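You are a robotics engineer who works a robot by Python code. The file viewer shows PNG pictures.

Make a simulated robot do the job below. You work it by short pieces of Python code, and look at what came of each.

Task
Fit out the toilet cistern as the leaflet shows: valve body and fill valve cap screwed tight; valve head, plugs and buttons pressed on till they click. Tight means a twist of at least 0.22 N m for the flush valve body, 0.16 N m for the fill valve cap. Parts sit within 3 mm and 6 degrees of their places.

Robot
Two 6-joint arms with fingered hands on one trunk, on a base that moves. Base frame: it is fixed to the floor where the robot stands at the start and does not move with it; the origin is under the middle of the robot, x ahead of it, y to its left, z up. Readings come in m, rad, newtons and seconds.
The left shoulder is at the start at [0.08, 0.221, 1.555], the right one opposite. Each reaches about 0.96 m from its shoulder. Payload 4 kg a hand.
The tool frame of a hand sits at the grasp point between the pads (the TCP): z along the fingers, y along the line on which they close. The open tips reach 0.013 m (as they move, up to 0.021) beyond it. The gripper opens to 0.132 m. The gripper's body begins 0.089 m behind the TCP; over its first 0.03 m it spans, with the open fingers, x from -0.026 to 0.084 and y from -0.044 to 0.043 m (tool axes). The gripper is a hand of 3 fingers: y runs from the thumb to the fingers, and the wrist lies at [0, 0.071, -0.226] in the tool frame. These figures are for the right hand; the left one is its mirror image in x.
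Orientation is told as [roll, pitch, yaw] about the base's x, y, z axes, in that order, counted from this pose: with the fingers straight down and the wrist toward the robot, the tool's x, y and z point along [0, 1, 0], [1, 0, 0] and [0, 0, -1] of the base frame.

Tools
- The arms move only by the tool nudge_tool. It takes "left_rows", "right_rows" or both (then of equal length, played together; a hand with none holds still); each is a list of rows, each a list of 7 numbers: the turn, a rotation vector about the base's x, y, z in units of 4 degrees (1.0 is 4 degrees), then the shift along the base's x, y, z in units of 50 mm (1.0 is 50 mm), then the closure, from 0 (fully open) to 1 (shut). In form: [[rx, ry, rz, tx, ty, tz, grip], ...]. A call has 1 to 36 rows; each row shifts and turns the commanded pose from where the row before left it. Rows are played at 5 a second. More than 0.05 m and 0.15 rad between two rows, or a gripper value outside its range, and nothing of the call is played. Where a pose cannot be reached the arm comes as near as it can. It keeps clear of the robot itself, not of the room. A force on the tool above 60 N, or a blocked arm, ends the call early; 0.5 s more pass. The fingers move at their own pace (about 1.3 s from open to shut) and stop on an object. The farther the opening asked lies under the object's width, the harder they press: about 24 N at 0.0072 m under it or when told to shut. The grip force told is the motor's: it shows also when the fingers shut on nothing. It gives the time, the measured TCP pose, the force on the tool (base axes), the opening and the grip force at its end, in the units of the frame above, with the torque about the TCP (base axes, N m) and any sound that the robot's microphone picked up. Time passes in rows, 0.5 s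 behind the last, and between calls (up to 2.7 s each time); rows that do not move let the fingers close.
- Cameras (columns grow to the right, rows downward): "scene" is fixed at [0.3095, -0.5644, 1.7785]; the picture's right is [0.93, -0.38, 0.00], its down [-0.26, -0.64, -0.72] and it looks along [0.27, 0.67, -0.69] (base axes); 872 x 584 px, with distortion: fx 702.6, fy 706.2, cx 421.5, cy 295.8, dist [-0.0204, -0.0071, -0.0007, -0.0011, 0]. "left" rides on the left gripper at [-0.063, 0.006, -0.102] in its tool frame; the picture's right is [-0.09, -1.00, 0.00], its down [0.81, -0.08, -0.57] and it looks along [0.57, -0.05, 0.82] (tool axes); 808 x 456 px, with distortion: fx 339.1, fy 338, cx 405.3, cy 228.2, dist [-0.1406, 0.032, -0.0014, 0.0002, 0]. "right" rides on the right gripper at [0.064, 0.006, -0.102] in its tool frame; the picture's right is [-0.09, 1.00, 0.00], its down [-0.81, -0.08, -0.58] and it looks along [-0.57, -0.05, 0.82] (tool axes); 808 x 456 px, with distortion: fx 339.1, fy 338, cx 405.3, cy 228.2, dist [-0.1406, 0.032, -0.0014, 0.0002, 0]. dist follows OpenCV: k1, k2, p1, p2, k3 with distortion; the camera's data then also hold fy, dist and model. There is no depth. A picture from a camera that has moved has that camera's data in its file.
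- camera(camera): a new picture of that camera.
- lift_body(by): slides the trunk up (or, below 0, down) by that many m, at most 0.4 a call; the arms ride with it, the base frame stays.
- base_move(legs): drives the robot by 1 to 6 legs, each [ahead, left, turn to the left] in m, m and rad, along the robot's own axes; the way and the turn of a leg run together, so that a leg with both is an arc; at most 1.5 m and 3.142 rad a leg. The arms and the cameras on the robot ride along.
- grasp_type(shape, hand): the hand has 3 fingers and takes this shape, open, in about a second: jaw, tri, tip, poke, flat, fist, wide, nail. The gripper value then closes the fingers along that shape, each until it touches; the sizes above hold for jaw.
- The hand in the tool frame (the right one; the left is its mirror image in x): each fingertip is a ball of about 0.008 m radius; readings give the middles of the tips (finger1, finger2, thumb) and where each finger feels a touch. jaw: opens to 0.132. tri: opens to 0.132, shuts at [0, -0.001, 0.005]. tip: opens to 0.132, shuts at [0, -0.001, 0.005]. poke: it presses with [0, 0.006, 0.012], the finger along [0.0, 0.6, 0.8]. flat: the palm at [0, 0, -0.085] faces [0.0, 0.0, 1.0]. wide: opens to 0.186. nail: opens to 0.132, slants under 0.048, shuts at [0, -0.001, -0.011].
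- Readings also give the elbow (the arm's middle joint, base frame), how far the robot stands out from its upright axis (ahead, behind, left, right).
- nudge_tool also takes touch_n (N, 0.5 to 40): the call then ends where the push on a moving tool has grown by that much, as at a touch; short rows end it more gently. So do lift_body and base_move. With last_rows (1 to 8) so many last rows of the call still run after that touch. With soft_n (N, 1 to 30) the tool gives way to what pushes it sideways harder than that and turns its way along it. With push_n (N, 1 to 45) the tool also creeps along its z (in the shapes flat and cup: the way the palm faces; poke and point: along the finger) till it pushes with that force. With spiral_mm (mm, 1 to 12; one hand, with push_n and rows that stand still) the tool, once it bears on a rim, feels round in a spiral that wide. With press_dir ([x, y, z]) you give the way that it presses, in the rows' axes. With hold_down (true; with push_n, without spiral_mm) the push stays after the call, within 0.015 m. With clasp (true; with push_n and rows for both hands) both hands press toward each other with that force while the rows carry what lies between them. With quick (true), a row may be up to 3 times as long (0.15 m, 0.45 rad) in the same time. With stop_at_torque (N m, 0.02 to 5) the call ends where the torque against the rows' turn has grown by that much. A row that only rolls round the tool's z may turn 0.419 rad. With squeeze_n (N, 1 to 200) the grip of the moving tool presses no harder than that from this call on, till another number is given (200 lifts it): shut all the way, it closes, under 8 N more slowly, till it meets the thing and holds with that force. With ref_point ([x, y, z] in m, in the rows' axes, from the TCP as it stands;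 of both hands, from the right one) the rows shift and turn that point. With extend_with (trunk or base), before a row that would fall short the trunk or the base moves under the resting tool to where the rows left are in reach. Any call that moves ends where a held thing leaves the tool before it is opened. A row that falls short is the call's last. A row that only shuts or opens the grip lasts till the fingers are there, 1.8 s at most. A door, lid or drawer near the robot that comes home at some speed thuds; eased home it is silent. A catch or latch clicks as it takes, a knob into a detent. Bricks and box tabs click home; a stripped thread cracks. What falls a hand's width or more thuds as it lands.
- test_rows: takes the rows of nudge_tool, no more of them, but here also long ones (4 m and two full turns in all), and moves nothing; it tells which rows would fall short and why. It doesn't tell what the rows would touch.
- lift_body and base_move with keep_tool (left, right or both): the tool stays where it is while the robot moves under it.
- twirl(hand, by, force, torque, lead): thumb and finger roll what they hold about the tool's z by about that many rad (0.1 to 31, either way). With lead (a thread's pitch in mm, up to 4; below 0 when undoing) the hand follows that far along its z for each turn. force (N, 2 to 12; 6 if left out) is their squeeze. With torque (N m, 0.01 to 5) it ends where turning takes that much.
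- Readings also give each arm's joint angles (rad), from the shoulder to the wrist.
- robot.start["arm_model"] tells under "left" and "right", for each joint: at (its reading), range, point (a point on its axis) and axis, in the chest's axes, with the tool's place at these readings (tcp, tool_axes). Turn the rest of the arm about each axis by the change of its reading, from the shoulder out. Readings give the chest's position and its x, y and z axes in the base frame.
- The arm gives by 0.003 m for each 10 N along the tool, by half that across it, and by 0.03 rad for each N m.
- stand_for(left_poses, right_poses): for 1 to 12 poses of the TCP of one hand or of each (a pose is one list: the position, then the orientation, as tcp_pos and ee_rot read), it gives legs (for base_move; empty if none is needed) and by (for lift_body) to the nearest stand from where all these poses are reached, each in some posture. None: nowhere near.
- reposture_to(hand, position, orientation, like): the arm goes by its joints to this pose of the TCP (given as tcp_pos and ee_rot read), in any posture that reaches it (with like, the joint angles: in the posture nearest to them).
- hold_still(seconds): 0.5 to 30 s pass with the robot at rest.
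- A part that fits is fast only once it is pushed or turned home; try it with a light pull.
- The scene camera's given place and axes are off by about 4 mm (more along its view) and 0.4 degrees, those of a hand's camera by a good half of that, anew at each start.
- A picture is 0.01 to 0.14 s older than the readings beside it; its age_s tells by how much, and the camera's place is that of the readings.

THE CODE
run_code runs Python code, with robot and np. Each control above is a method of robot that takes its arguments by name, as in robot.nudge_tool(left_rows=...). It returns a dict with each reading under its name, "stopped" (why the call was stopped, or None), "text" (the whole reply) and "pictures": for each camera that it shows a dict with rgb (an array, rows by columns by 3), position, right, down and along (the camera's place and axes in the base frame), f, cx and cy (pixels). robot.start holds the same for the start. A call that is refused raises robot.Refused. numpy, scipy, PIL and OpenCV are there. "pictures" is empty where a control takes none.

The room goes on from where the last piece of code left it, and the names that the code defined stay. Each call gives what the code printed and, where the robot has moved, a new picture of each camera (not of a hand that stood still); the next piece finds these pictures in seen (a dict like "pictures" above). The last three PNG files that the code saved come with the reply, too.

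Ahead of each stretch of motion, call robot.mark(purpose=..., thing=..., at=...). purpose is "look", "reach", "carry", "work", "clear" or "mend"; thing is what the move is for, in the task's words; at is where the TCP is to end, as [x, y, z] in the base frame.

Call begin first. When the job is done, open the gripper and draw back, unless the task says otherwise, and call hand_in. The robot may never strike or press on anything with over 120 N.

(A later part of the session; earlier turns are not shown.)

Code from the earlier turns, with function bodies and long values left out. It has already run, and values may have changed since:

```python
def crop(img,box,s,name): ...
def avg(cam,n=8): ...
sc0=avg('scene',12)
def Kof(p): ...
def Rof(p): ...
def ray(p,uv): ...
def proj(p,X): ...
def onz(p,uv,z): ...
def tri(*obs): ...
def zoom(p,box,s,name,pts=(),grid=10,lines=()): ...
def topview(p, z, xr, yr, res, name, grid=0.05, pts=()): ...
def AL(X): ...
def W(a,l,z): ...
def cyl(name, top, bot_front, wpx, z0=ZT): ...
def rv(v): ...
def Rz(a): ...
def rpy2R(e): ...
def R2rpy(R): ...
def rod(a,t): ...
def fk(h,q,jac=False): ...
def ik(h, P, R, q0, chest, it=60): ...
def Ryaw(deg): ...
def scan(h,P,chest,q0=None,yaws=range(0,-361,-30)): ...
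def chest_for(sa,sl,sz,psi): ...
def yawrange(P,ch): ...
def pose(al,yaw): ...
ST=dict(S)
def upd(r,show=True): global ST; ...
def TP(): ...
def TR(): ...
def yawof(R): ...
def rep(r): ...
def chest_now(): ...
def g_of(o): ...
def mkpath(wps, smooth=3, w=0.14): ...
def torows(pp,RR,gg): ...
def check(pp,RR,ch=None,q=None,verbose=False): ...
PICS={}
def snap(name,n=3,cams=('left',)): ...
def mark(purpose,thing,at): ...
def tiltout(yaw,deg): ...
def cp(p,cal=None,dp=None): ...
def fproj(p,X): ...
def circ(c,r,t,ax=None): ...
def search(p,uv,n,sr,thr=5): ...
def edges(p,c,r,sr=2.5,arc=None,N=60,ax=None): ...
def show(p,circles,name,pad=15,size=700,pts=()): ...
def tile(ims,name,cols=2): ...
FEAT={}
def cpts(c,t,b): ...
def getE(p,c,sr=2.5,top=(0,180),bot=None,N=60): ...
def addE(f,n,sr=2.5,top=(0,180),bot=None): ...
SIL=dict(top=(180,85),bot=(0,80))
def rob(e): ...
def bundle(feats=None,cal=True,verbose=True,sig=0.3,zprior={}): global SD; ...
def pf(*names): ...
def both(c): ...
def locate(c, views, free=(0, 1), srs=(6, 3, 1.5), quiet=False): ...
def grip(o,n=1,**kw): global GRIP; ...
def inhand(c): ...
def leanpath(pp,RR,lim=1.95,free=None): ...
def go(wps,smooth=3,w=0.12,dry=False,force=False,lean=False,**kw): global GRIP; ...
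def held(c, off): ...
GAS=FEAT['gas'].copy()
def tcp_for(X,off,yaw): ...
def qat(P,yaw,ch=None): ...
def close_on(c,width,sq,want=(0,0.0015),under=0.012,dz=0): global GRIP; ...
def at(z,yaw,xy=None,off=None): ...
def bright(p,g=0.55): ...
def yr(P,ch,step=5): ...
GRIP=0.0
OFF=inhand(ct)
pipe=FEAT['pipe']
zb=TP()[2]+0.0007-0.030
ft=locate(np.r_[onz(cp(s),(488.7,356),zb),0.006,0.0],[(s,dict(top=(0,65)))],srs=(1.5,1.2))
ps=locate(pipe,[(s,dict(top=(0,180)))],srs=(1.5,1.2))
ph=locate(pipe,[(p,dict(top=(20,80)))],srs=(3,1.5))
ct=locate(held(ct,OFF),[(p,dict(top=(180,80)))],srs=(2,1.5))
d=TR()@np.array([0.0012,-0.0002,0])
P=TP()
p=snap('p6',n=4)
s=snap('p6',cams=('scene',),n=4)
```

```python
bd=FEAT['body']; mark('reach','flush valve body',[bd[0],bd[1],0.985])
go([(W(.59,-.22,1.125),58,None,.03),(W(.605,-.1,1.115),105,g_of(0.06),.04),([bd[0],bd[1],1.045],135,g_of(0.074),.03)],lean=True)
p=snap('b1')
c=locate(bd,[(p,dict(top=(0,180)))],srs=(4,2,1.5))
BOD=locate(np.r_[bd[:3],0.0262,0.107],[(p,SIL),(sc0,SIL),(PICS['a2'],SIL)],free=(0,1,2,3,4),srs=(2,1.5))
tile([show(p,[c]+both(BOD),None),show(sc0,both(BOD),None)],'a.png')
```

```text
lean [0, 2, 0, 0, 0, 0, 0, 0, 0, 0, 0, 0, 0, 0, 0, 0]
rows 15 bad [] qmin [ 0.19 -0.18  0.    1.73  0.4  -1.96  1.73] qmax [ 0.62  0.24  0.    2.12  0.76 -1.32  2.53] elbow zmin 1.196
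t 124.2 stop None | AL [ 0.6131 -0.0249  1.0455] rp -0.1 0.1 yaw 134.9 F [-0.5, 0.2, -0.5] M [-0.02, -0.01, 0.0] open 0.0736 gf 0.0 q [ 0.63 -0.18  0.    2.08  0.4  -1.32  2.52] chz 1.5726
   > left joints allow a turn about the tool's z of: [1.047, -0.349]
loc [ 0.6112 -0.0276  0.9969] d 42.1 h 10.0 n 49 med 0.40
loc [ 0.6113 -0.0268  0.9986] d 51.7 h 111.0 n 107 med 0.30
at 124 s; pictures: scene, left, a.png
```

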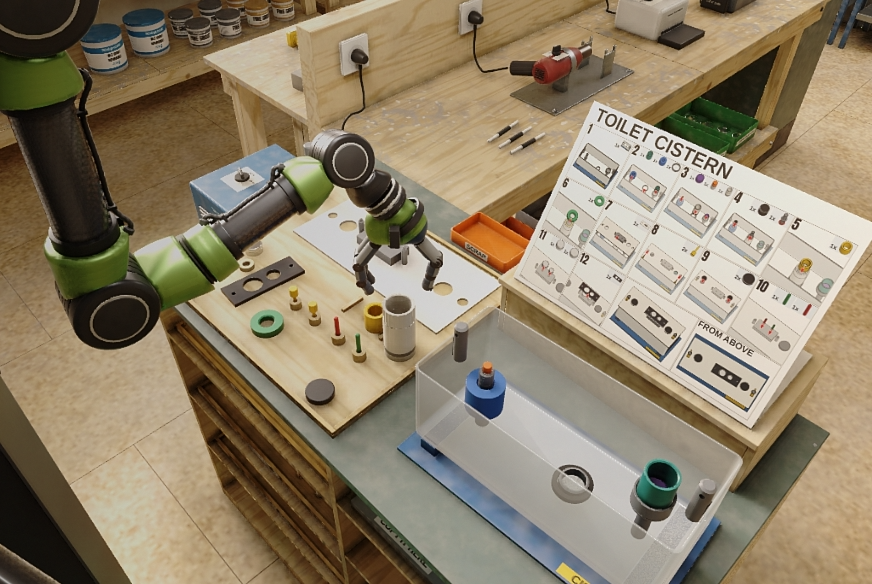

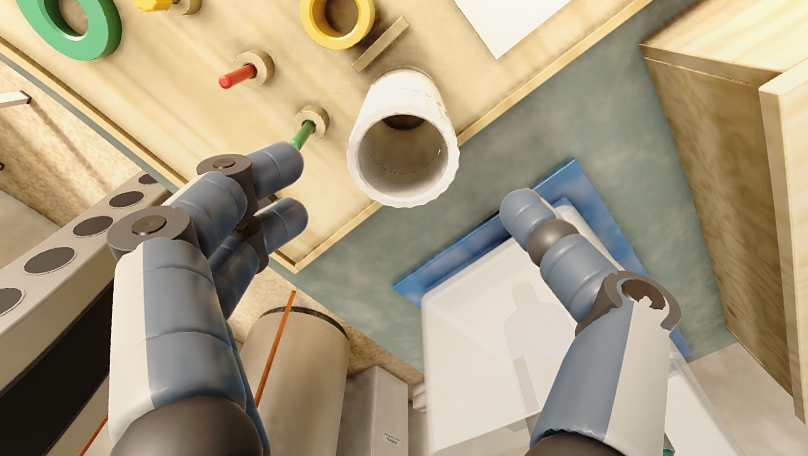

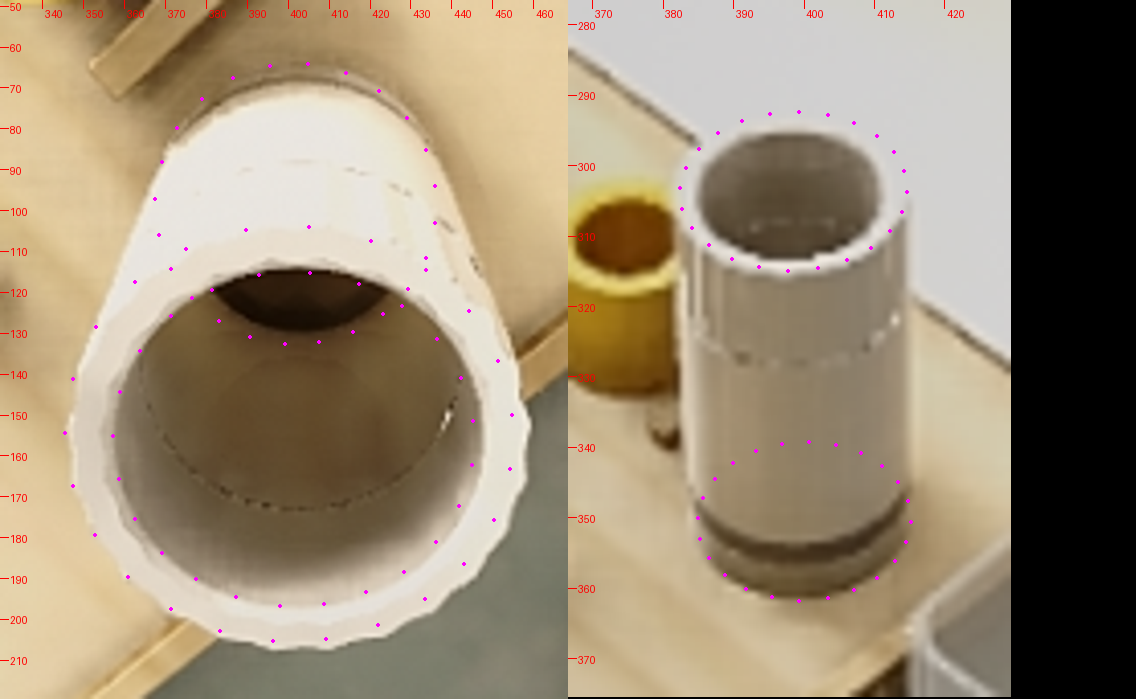

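```python
X,e=tri((cp(p),(403,157)),(cp(sc0),(398,304.3)),(cp(PICS['a2']),(529.5,374))); print(AL(X),e)
BIN=locate(np.r_[X,0.0215,0.01],[(p,dict(top=(0,180)))],free=(0,1,3),srs=(2,1.5))
T=tcp_for(BIN,np.array([0.0005,0.0015,0]),135)
go([([T[0],T[1],1.015],135,None,.02),([T[0],T[1],0.989],135,None,.012)],smooth=2)
p=snap('b2'); c=locate(BIN,[(p,dict(top=(0,180)))],srs=(4,2,1.5)); print(inhand(c)); show(p,[c],'a.png',size=500,pad=30)
```

```text
[ 0.6115 -0.0267  0.9963] [array([-2.5, -0.6]), array([0.6, 0.1]), array([0.3, 0.3])]
loc [ 0.6116 -0.0281  0.9963] d 43.2 h 10.0 n 60 med 0.16
rows 5 bad [] qmin [ 0.62 -0.19  0.    1.92  0.4  -1.32  2.47] qmax [ 0.63 -0.17  0.    2.07  0.42 -1.17  2.52] elbow zmin 1.197
t 125.7 stop None | AL [ 0.6109 -0.03    0.9876] rp -0.1 -0.1 yaw 134.9 F [-0.1, 0.0, 0.6] M [0.04, -0.02, -0.04] open 0.0737 gf 0.0 q [ 0.62 -0.2   0.    1.93  0.42 -1.16  2.47] chz 1.5726
   > left joints allow a turn about the tool's z of: [1.396, -0.349]
loc [ 0.6114 -0.028   0.9963] d 43.2 h 10.0 n 38 med 0.64
[-0.0018  0.001  -0.0087]
at 126 s; pictures: scene, left, a.png
```

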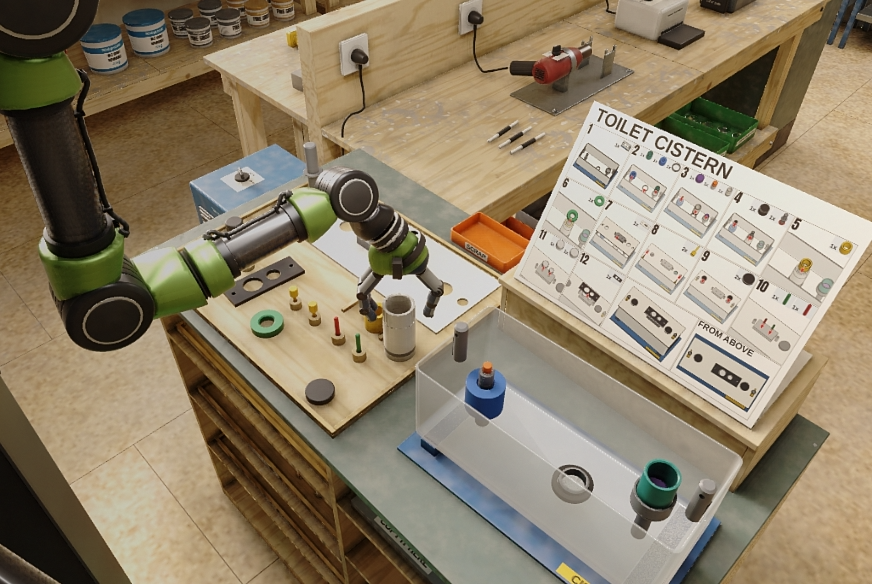

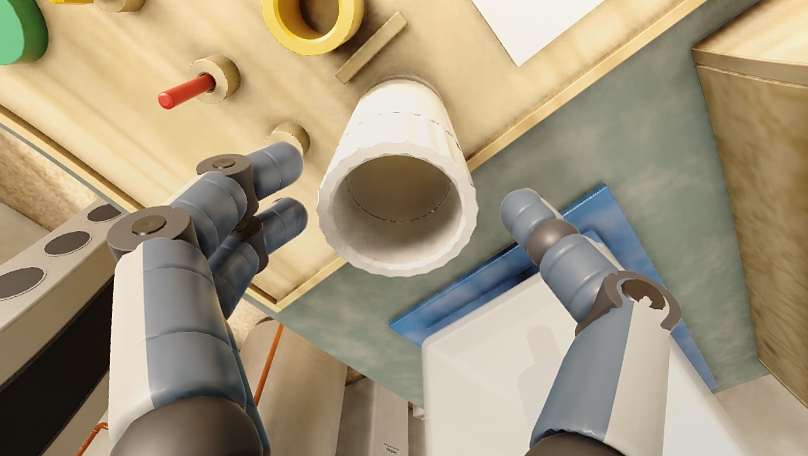

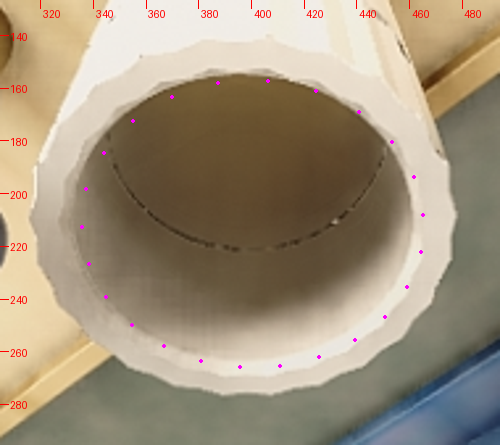

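```python
c[:3]=onz(cp(p),(397.5,213),0.9965); c=locate(c,[(p,dict(top=(0,180)))],free=(0,1,3),srs=(1.5,1.2)); print(inhand(c))
close_on(c,0.053,22,want=(0.0005,0.0015),under=0.016)
p=snap('b3'); s=snap('b3',cams=('scene',),n=4)
tile([zoom(PICS['b2'],(300,60,500,290),3,None,grid=20),zoom(p,(300,60,500,290),3,None,grid=20),zoom(PICS['a2_scene'],(365,280,435,370),7,None),zoom(s,(365,280,435,370),7,None)],'a.png')
```

```text
loc [ 0.6114 -0.0262  0.9965] d 42.7 h 10.0 n 45 med 0.24
[-0.0031  0.0023 -0.0089]
t 126.9 stop None | AL [ 0.614  -0.0276  0.9881] rp -0.1 0.1 yaw 135.0 F [1.0, -0.2, -1.1] M [0.0, -0.01, -0.04] open 0.0468 gf 22.1 q [ 0.62 -0.19  0.    1.92  0.42 -1.16  2.46] chz 1.5726
   > left_touch: [[-0.0101, 0.0263, 0.0052], [0.0097, 0.0269, 0.0051], [0.0007, -0.0246, 0.0026]]
   > left joints allow a turn about the tool's z of: [1.396, -0.349]
at 127 s; pictures: scene, left, a.png
```

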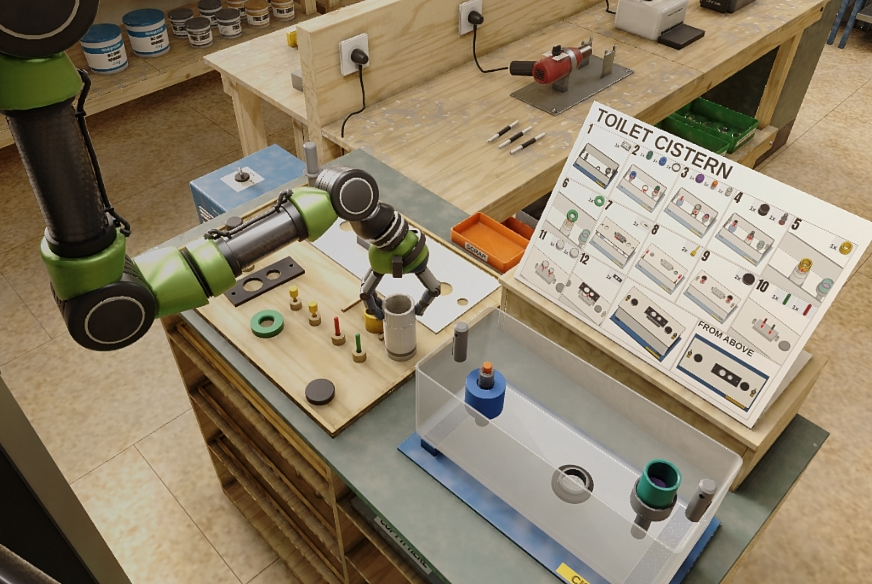

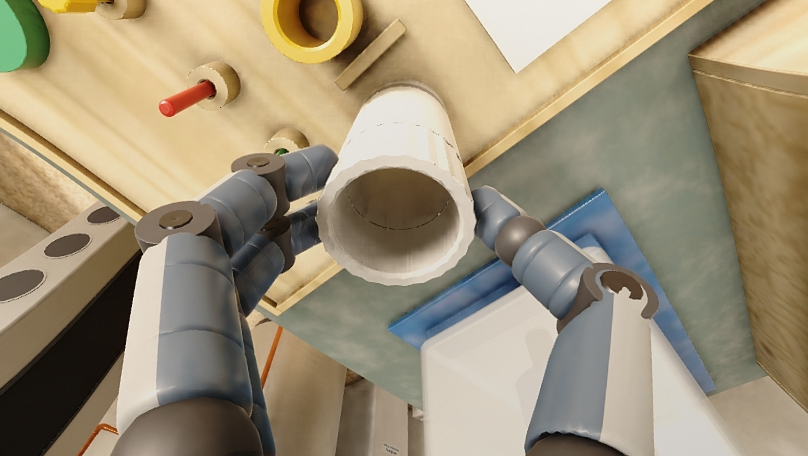

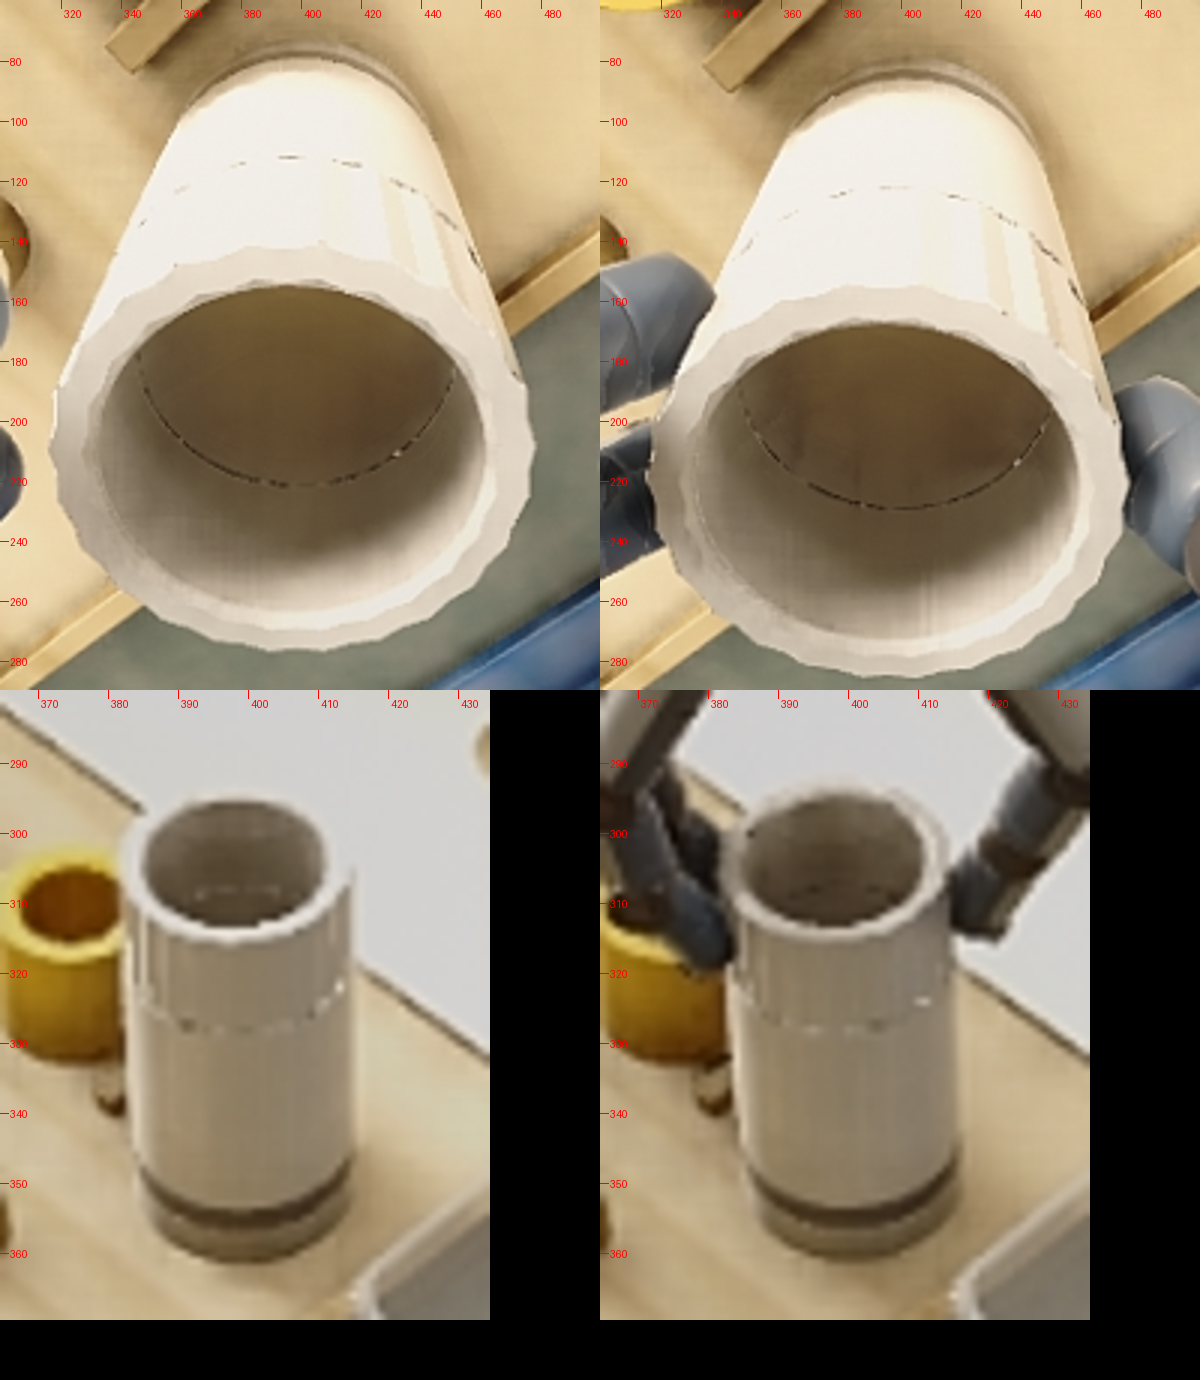

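```python
c[:3]=onz(cp(p),(395.5,224),0.9965); c=locate(c,[(p,dict(top=(0,180)))],free=(0,1),srs=(2,1.2)); OFF=inhand(c); print(OFF); BIN=c.copy()
P=TP(); b=FEAT['bossB']; T=tcp_for(b,OFF,108)
mark('carry','flush valve body onto the outlet',[T[0],T[1],1.022])
go([(P+[0,0,.04],None,None,.015),(W(.612,-.04,1.18),130,None,.04),(W(.61,-.12,1.205),122,None,.04),(W(.6,-.33,1.2),110,None,.045),([T[0],T[1],1.16],108,None,.035),([T[0],T[1],1.065],108,None,.025)],lean=True)
p=snap('b4',n=4); s=snap('b4',cams=('scene',),n=6)
tile([zoom(bright(p,.8),(300,40,500,290),3,None,grid=20),zoom(bright(s,.8),(540,400,630,510),7,None)],'a.png')
```

```text
loc [ 0.6119 -0.0271  0.9965] d 42.7 h 10.0 n 58 med 0.33
[ 0.0011  0.0018 -0.0084]
rows 22 bad [] qmin [-0.12 -0.19  0.    1.44  0.23 -1.76  2.46] qmax [ 0.62  0.43  0.    2.3   0.42 -1.16  2.83] elbow zmin 1.196
t 131.8 stop None | AL [ 0.6004 -0.4023  1.0646] rp -0.3 0.0 yaw 107.9 F [-0.1, -0.4, -0.1] M [-0.01, -0.03, -0.02] open 0.0462 gf 22.5 q [-0.12  0.38  0.    1.46  0.24 -1.18  2.77] chz 1.5734
   > left_touch: [[-0.01, 0.026, 0.0058], [0.0097, 0.0252, 0.0048], [0.0012, -0.0254, 0.0037]]
   > left joints allow a turn about the tool's z of: [1.745, -0.175]
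at 132 s; pictures: scene, left, a.png
```

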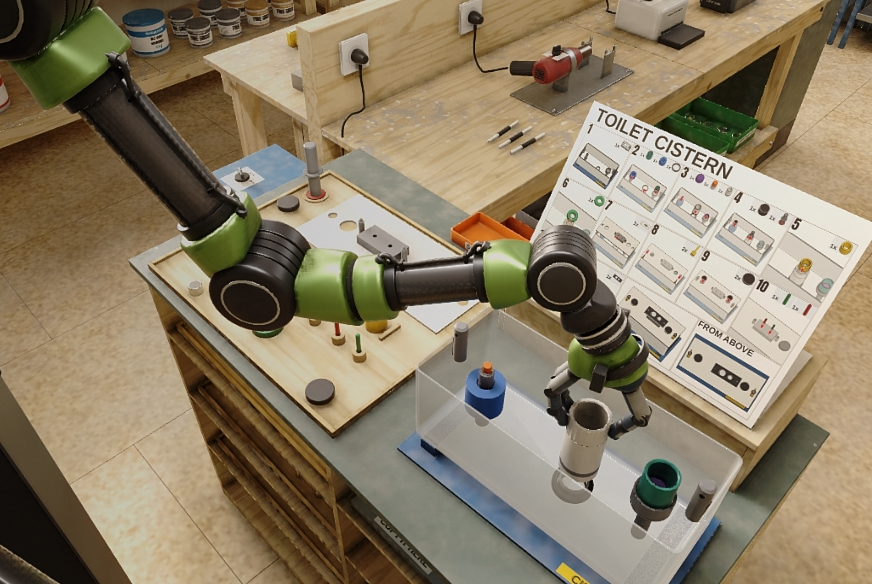

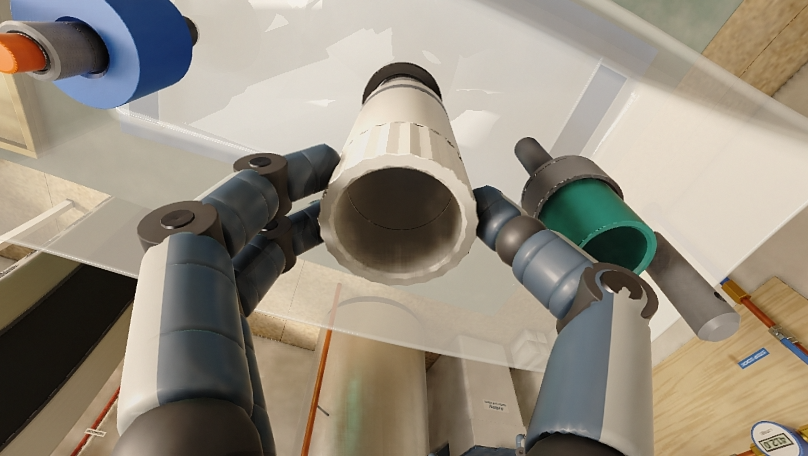

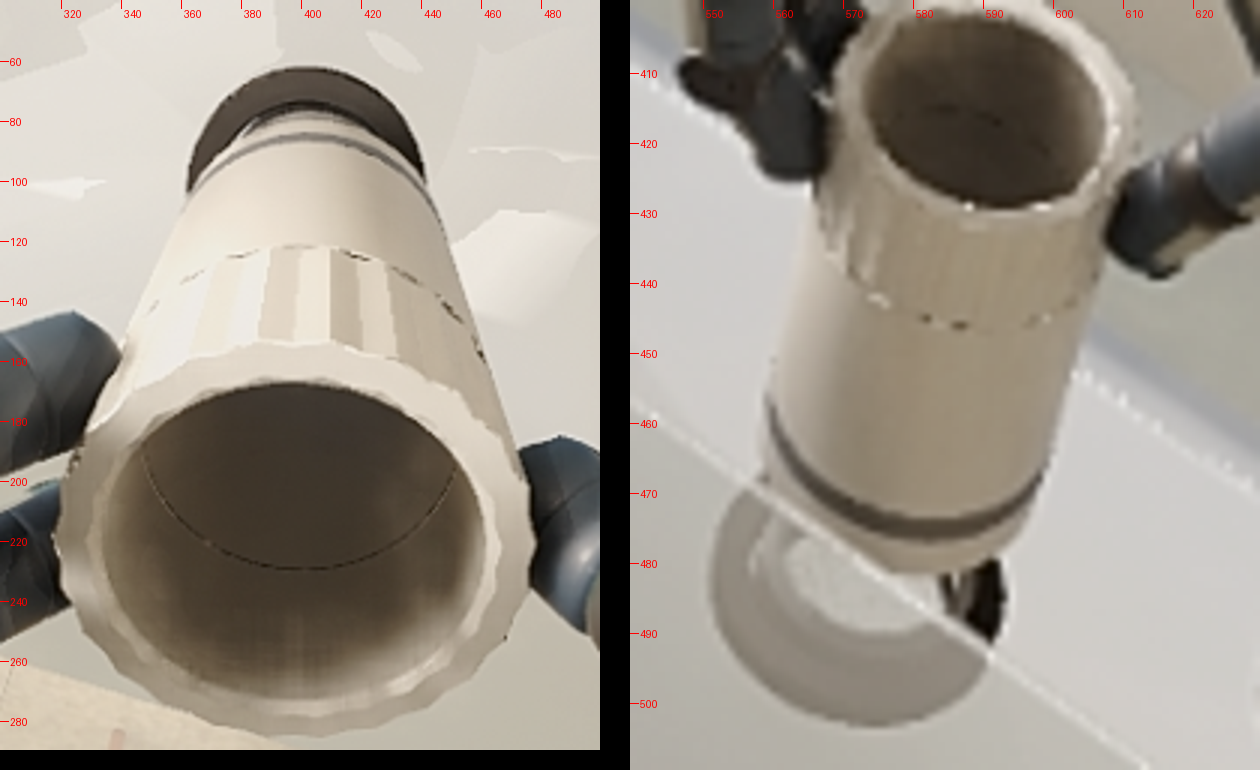

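```python
b0=tri((cp(PICS['b1']),(403,157)),(cp(sc0),(398,304.3)),(cp(PICS['a2']),(529.5,374)))[0]
band=locate(np.r_[b0[:2],0.906,0.0258,0],[(sc0,dict(top=(0,75))),(PICS['a2'],dict(top=(0,50))),(PICS['c2'],dict(top=(0,70))),(PICS['c1'],dict(top=(0,70)))],free=(2,3),srs=(2,1.5))
foot=locate(np.r_[b0[:2],0.889,0.025,0],[(sc0,dict(top=(0,75))),(PICS['c2'],dict(top=(0,70))),(PICS['c1'],dict(top=(0,70)))],free=(3,),srs=(2,1.5))
dz=TP()[2]-PICS['b3']['tcp'][2]
top=locate(held(BIN,OFF),[(p,dict(top=(0,180)))],srs=(3,1.5))
bh=locate(np.r_[top[:2],band[2]+dz,band[3:]],[(p,dict(top=(0,60)))],srs=(2,1.5))
bs=locate(np.r_[top[:2],band[2]+dz,band[3:]],[(s,dict(top=(0,70)))],srs=(1.5,1.2))
G=np.r_[b[:2],0.9212,GAS[3:]]
gh=locate(G,[(p,dict(top=None,bot=(0,80)))],srs=(3,1.5)); gs=locate(G,[(s,dict(top=None,bot=(0,80)))],srs=(2,1.5))
gs0=locate(G,[(PICS['f4_scene'],dict(top=None,bot=(0,80)))],srs=(2,1.5)); print('boss',AL(b[:3]))
tile([show(p,[bh,both(gh)[1]],None,size=600),show(s,[bs,both(gs)[1]],None,size=600),show(PICS['c2'],[band,foot],None,size=500),show(sc0,[band,foot],None,size=500)],'a.png')
```

```text
loc [ 0.6115 -0.0267  0.9067] d 52.2 h 0.0 n 72 med 0.51
loc [ 0.6115 -0.0267  0.889 ] d 50.4 h 0.0 n 58 med 0.82
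loc [ 0.5986 -0.4014  1.073 ] d 42.7 h 10.0 n 42 med 0.61
loc [ 0.5983 -0.4009  0.9832] d 52.2 h 0.0 n 19 med 0.12
loc [ 0.5991 -0.399   0.9832] d 52.2 h 0.0 n 23 med 0.11
loc [ 0.5979 -0.4001  0.9212] d 57.7 h 7.6 n 26 med 0.10
loc [ 0.5986 -0.3983  0.9212] d 57.7 h 7.6 n 26 med 0.05
loc [ 0.5986 -0.3983  0.9212] d 57.7 h 7.6 n 26 med 0.04
boss [ 0.5985 -0.3992  0.9139]
at 132 s; pictures: a.png
```

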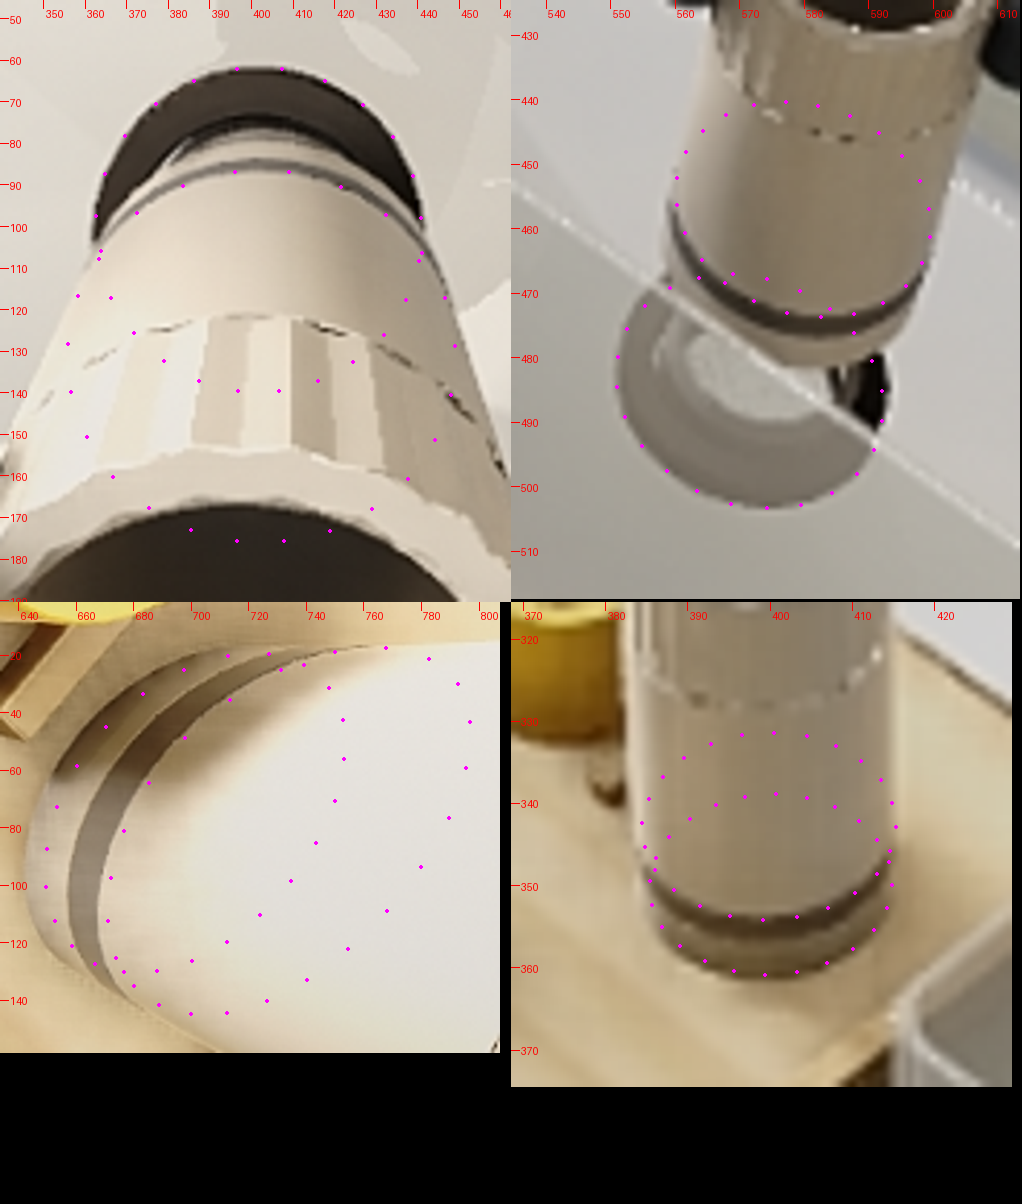

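```python
d=((gh-bh)[:3]+(gs-bs)[:3])/2; d[2]=0; P=TP()+d
go([([P[0],P[1],1.036],108,None,.012)],smooth=2)
go([([P[0],P[1],1.014],108,None,.002)],smooth=1,touch_n=5)
p=snap('b5',n=3); s=snap('b5',cams=('scene',),n=4)
tile([zoom(bright(p,.8),(300,40,500,290),2.5,None,grid=20),zoom(bright(s,.8),(540,410,630,510),6,None)],'a.png')
```

```text
rows 4 bad [] qmin [-0.12  0.38  0.    1.37  0.24 -1.17  2.75] qmax [-0.12  0.39  0.    1.44  0.25 -1.09  2.77] elbow zmin 1.239
t 133.0 stop None | AL [ 0.5995 -0.3993  1.0359] rp 0.2 0.2 yaw 107.9 F [0.0, 0.5, -0.7] M [0.01, -0.01, 0.0] open 0.0462 gf 22.2 q [-0.12  0.37  0.    1.39  0.26 -1.1   2.74] chz 1.5734
   > left_touch: [[-0.0102, 0.0265, 0.0049], [0.0101, 0.0263, 0.0056], [0.001, -0.0247, 0.0027]]
   > left joints allow a turn about the tool's z of: [2.443, -0.175]
rows 12 bad [] qmin [-0.12  0.37  0.    1.31  0.26 -1.1   2.73] qmax [-0.12  0.37  0.    1.38  0.26 -1.03  2.74] elbow zmin 1.238
t 135.3 stop stopped in row 9 (left hand): the force on the tool changed by as much as was asked; the commanded pose now lies on the row's line, as far along as the tool got | AL [ 0.5999 -0.4001  1.0255] rp 0.2 0.2 yaw 108.0 F [3.0, 0.4, -1.3] M [0.02, 0.01, 0.0] open 0.046 gf 21.9 q [-0.12  0.37  0.    1.36  0.26 -1.07  2.74] chz 1.5727
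   > left_touch: [[-0.0101, 0.026, 0.0053], [0.0102, 0.0246, 0.0054], [0.002, -0.0256, 0.0042]]
   > left joints allow a turn about the tool's z of: [2.269, -0.175]
   > stopped in row 9 (left hand): the force on the tool changed by as much as was asked; the commanded pose now lies on the row's line, as far along as the tool got
at 135 s; pictures: scene, left, a.png
```

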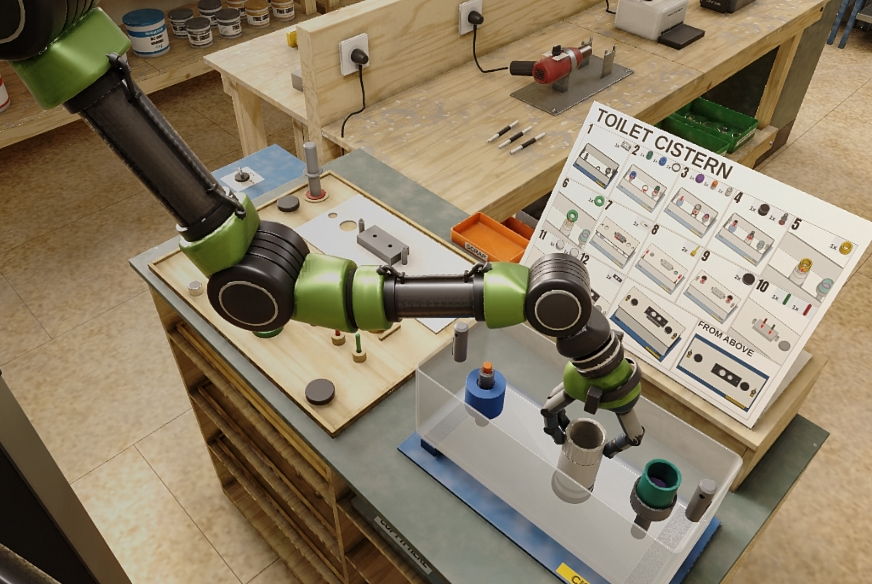

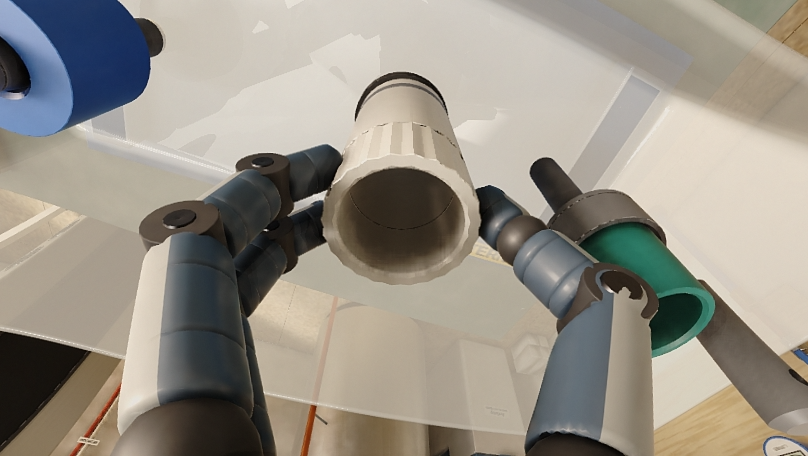

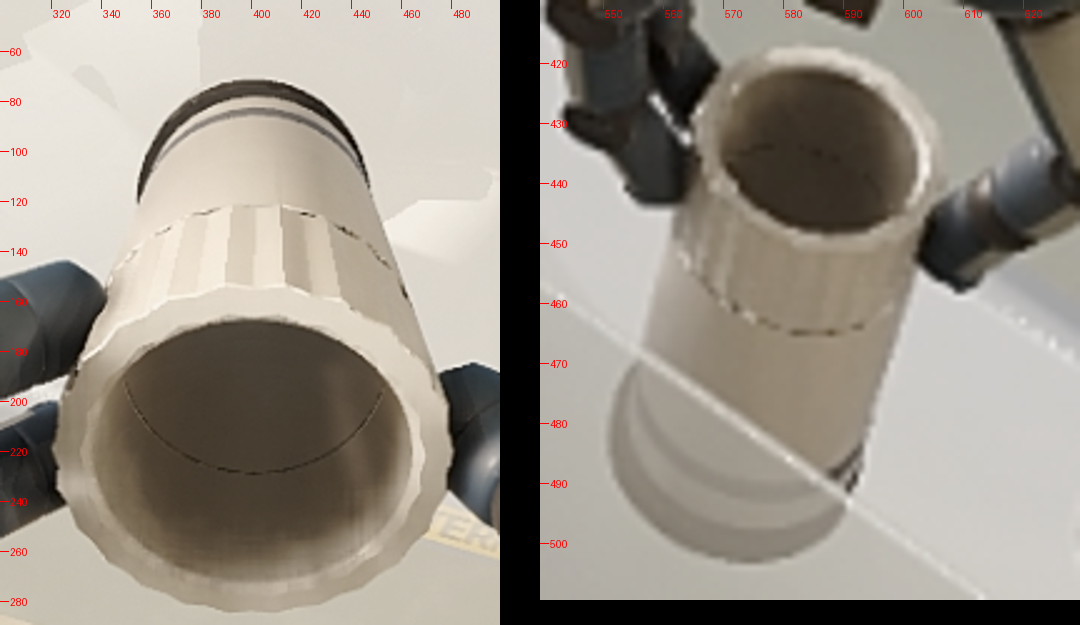

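```python
AXO=np.array([0.0,0.0015,0])
def turn(to,axis,step=6,g=None,z=None,off=None,**kw):
    global GRIP
    off=AXO if off is None else off
    y0=yawof(TR()); n=max(1,int(np.ceil(abs(to-y0)/step))); R0=TR(); P0=TP()
    RR=[R0]+[Rz(np.radians((to-y0)*k/n))@R0 for k in range(1,n+1)]
    pp=[P0]+[np.r_[(axis[:2]-(R@off)[:2]),P0[2] if z is None else P0[2]+(z-P0[2])*(k+1)/n] for k,R in enumerate(RR[1:])]
    gg=[GRIP]+[GRIP if g is None else g]*n
    rows=torows(np.array(pp),np.array(RR),gg); bad=check(np.array(pp),RR)
    if bad: raise Exception('not feasible')
    r=robot.nudge_tool(left_rows=rows,**kw); GRIP=gg[-1]; return upd(r)
AXB=TP()+TR()@AXO+np.array([0.0012,0,0])
mark('work','screw the flush valve body tight',TP())
turn(0,AXB,step=6,push_n=3,stop_at_torque=0.25)
```

```text
rows 19 bad [] qmin [-0.12  0.37  0.    0.65  0.26 -1.9   0.91] qmax [-0.04  0.78  0.    1.35  0.7  -1.07  2.74] elbow zmin 1.237
t 139.7 stop None | AL [ 0.5981 -0.4014  1.0237] rp 0.1 -0.1 yaw 0.2 F [-0.5, -3.6, 3.4] M [0.01, -0.01, 0.06] open 0.046 gf 21.7 q [-0.07  0.78  0.    0.67  0.54 -1.9   0.91] chz 1.5721
   > left_touch: [[-0.01, 0.0255, 0.005], [0.01, 0.0261, 0.0054], [0.0011, -0.026, 0.0039]]
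   > left joints allow a turn about the tool's z of: [0.349, -2.094]
at 140 s; pictures: scene, left
```

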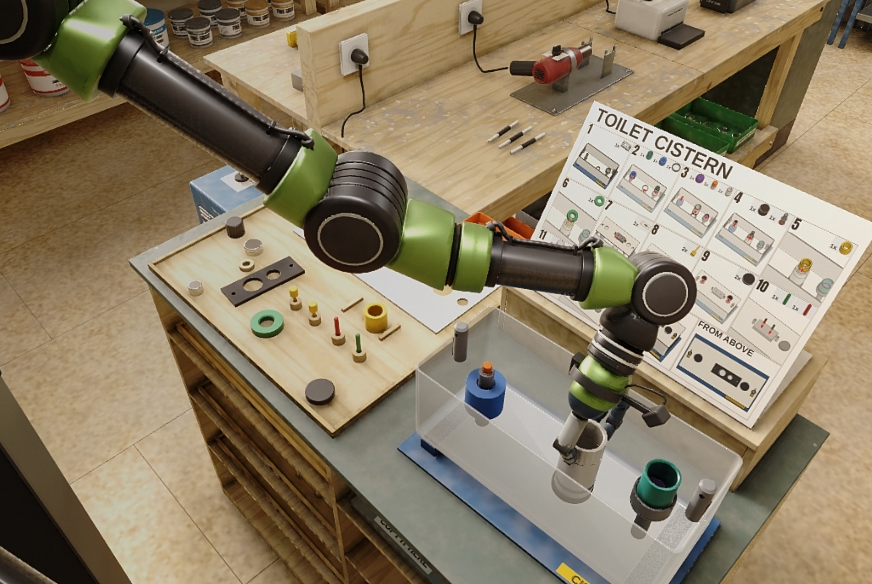

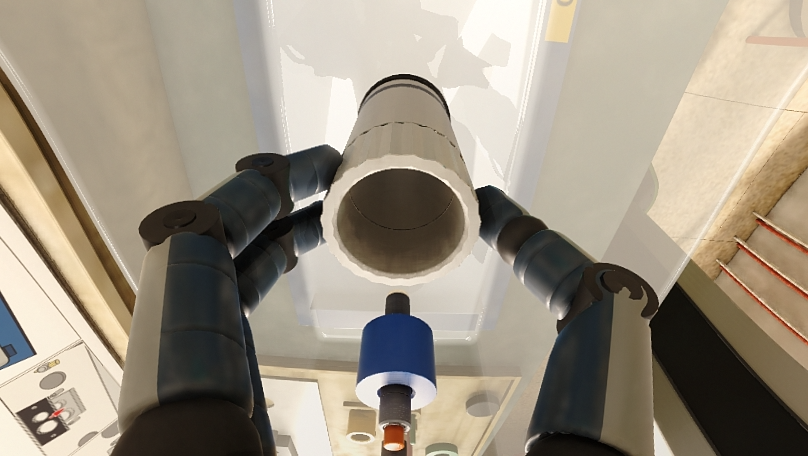

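```python
def regrip(to,axis,o_open,o_close,sq,step=8.3,dz=0.0):
    global GRIP
    y0=yawof(TR()); n=int(np.ceil(abs(to-y0)/step)); R0=TR(); P0=TP()
    RR=[R0,R0]+[Rz(np.radians((to-y0)*k/n))@R0 for k in range(1,n+1)]; RR.append(RR[-1])
    pp=[P0,P0]+[np.r_[(axis[:2]-(R@AXO)[:2]),P0[2]+dz] for R in RR[2:]]
    gg=[GRIP]+[g_of(o_open)]*(n+1)+[g_of(o_close)]
    rows=torows(np.array(pp),np.array(RR),gg)
    if check(np.array(pp),RR): raise Exception('not feasible')
    r=robot.nudge_tool(left_rows=rows,squeeze_n=sq); GRIP=gg[-1]; return upd(r)
AXB=AXB+np.array([-0.0005,-0.0005,0])
regrip(110,AXB,0.066,0.037,22)
turn(0,AXB,step=5,push_n=3,stop_at_torque=0.25)
```

```text
rows 16 bad [] qmin [-0.12  0.37  0.    0.64  0.24 -1.89  0.91] qmax [-0.04  0.79  0.    1.34  0.7  -1.06  2.78] elbow zmin 1.237
t 146.0 stop None | AL [ 0.6011 -0.4006  1.0219] rp 0.4 -0.1 yaw 110.1 F [1.8, -2.2, -0.3] M [0.04, 0.05, -0.03] open 0.0469 gf 22.1 q [-0.12  0.37  0.    1.35  0.24 -1.06  2.78] chz 1.5732
   > left_touch: [[-0.0079, 0.0257, 0.0044], [0.0102, 0.0262, 0.0052], [-0.0015, -0.0253, 0.0029]]
   > left joints allow a turn about the tool's z of: [2.269, -0.175]
rows 23 bad [] qmin [-0.12  0.37  0.    0.63  0.24 -1.88  0.9 ] qmax [-0.04  0.79  0.    1.34  0.7  -1.05  2.77] elbow zmin 1.238
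t 151.2 stop None | AL [ 0.599  -0.4026  1.0208] rp -0.1 0.1 yaw 0.2 F [-0.4, -4.4, 4.1] M [0.0, -0.04, 0.04] open 0.0469 gf 21.9 q [-0.07  0.78  0.    0.64  0.54 -1.88  0.9 ] chz 1.5717
   > left_touch: [[-0.0078, 0.0256, 0.0057], [0.0087, 0.0267, 0.0051], [-0.001, -0.0261, 0.004]]
   > left joints allow a turn about the tool's z of: [0.349, -2.094]
at 151 s; pictures: scene
```

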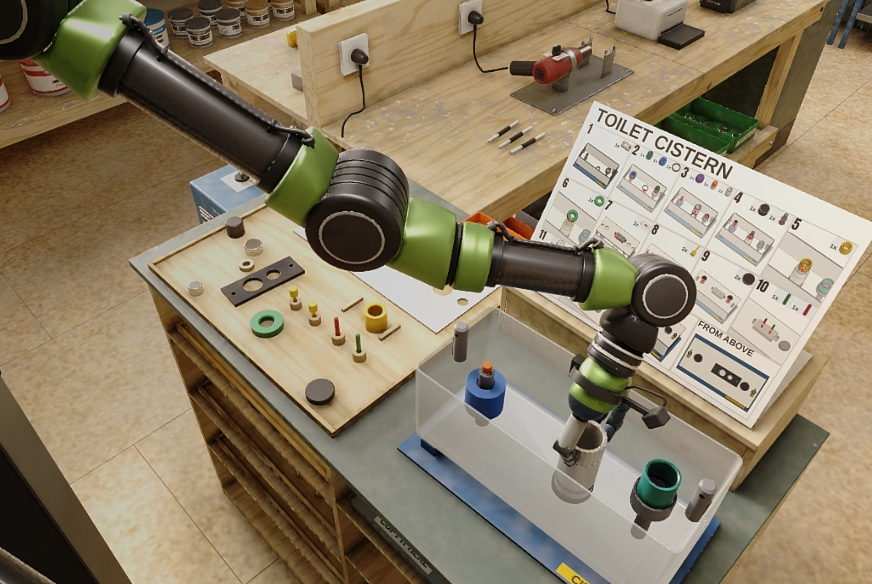

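```python
def bodyz():
    s=snap('tmp',cams=('scene',),n=3); return s
s2=bodyz()
AXB=AXB+np.array([0,-0.0006,0])
regrip(110,AXB,0.066,0.037,22,dz=0.001)
r=turn(0,AXB,step=4,push_n=3,stop_at_torque=0.27)
s3=bodyz()
tile([zoom(bright(q,.8),(540,410,630,510),5,None) for q in (PICS['b5_scene'],s2,s3)],'a.png',cols=3)
```

```text
rows 16 bad [] qmin [-0.12  0.37  0.    0.61  0.23 -1.87  0.89] qmax [-0.04  0.8   0.    1.34  0.7  -1.05  2.78] elbow zmin 1.236
t 157.3 stop None | AL [ 0.6003 -0.3981  1.02  ] rp 0.1 -0.1 yaw 109.4 F [2.4, -2.4, -0.3] M [0.0, 0.06, 0.02] open 0.0465 gf 22.6 q [-0.12  0.36  0.    1.35  0.25 -1.05  2.76] chz 1.573
   > left_touch: [[-0.0093, 0.0233, 0.0041], [0.0096, 0.0248, 0.0055], [0.0001, -0.0259, 0.0033]]
   > left joints allow a turn about the tool's z of: [2.269, -0.175]
rows 28 bad [] qmin [-0.11  0.37  0.    0.62  0.25 -1.87  0.89] qmax [-0.04  0.79  0.    1.34  0.7  -1.05  2.76] elbow zmin 1.237
t 163.5 stop None | AL [ 0.6001 -0.4012  1.0186] rp 0.2 -0.2 yaw 0.1 F [1.6, -2.5, 3.1] M [-0.01, -0.07, 0.03] open 0.0461 gf 21.6 q [-0.07  0.78  0.    0.64  0.53 -1.88  0.9 ] chz 1.5717
   > left_touch: [[-0.0091, 0.0252, 0.0056], [0.0104, 0.0258, 0.0055], [0.0003, -0.0249, 0.0028]]
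   > left joints allow a turn about the tool's z of: [0.349, -2.094]
at 164 s; pictures: scene, a.png
```

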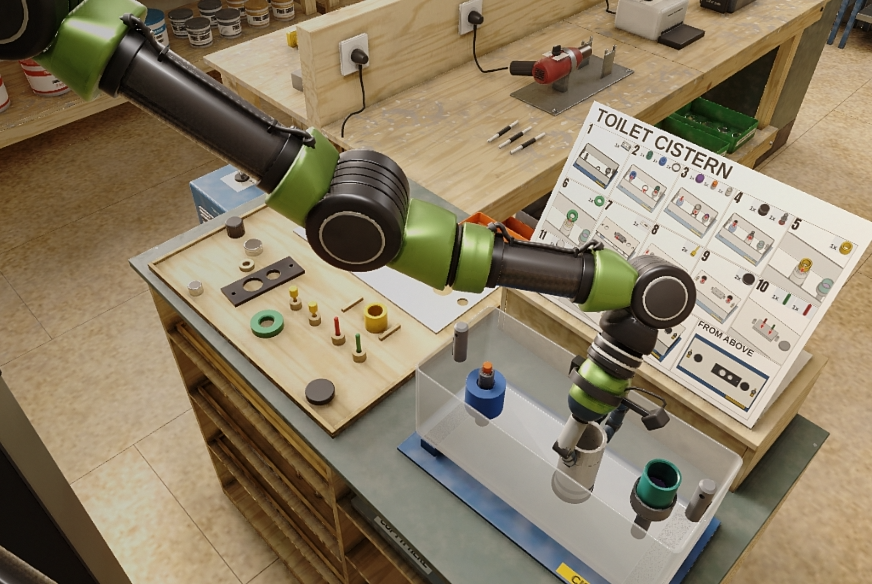

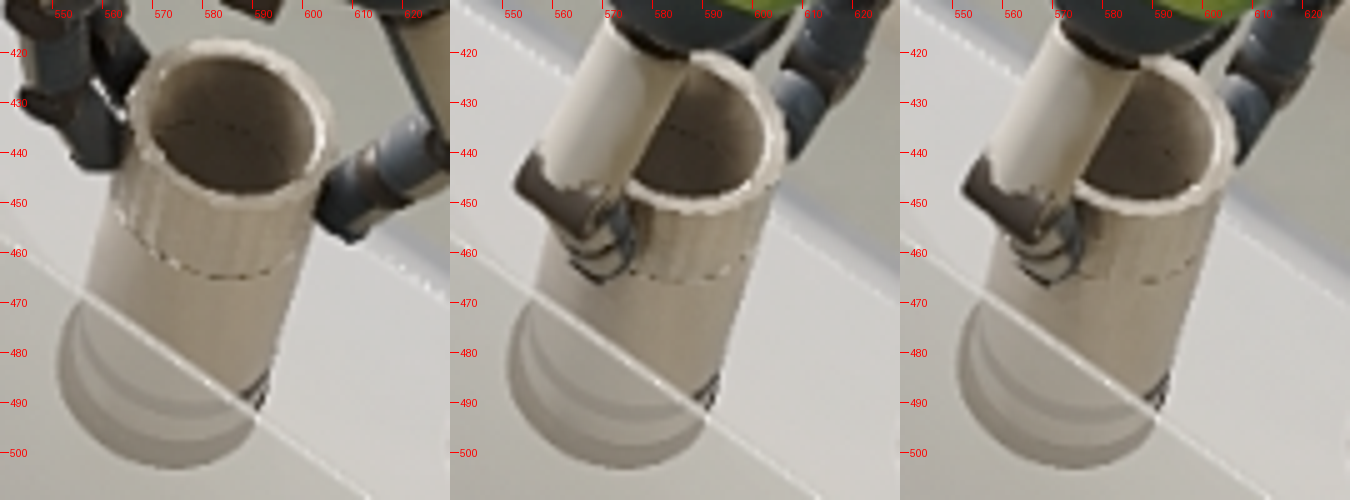

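```python
for k in range(3):
    regrip(110,AXB,0.066,0.037,22,dz=0.0015)
    r=turn(0,AXB,step=4,push_n=3,stop_at_torque=0.27)
    if r['stopped'] or ST['left_moment'][2]>0.12: break
s4=bodyz()
```

```text
rows 16 bad [] qmin [-0.12  0.37  0.    0.6   0.24 -1.86  0.89] qmax [-0.04  0.8   0.    1.33  0.69 -1.05  2.78] elbow zmin 1.237
t 169.8 stop None | AL [ 0.5973 -0.3992  1.0188] rp 0.2 -0.1 yaw 110.0 F [1.3, -3.8, 0.2] M [0.01, 0.05, -0.02] open 0.0473 gf 22.3 q [-0.12  0.36  0.    1.35  0.24 -1.05  2.78] chz 1.5717
   > left_touch: [[-0.0104, 0.0253, 0.0039], [0.0103, 0.0243, 0.0056], [-0.0022, -0.0259, 0.0032]]
   > left joints allow a turn about the tool's z of: [2.269, -0.175]
rows 28 bad [] qmin [-0.12  0.36  0.    0.62  0.24 -1.87  0.89] qmax [-0.04  0.79  0.    1.35  0.7  -1.05  2.78] elbow zmin 1.235
t 173.5 stop stopped in row 15 (left hand): the torque grew by the amount asked; the commanded pose is now the measured one | AL [ 0.5968 -0.401   1.0181] rp 0.5 -0.5 yaw 56.4 F [-3.1, 0.3, 3.8] M [0.06, 0.01, 0.02] open 0.047 gf 21.6 q [-0.05  0.52  0.    1.11  0.67 -1.46  1.8 ] chz 1.5725
   > left_touch: [[-0.0103, 0.0261, 0.0055], [0.0099, 0.0248, 0.0054], [-0.0009, -0.0258, 0.0028]]
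   > left joints allow a turn about the tool's z of: [1.222, -1.047]
   > stopped in row 15 (left hand): the torque grew by the amount asked; the commanded pose is now the measured one
at 173 s; pictures: scene, left
```

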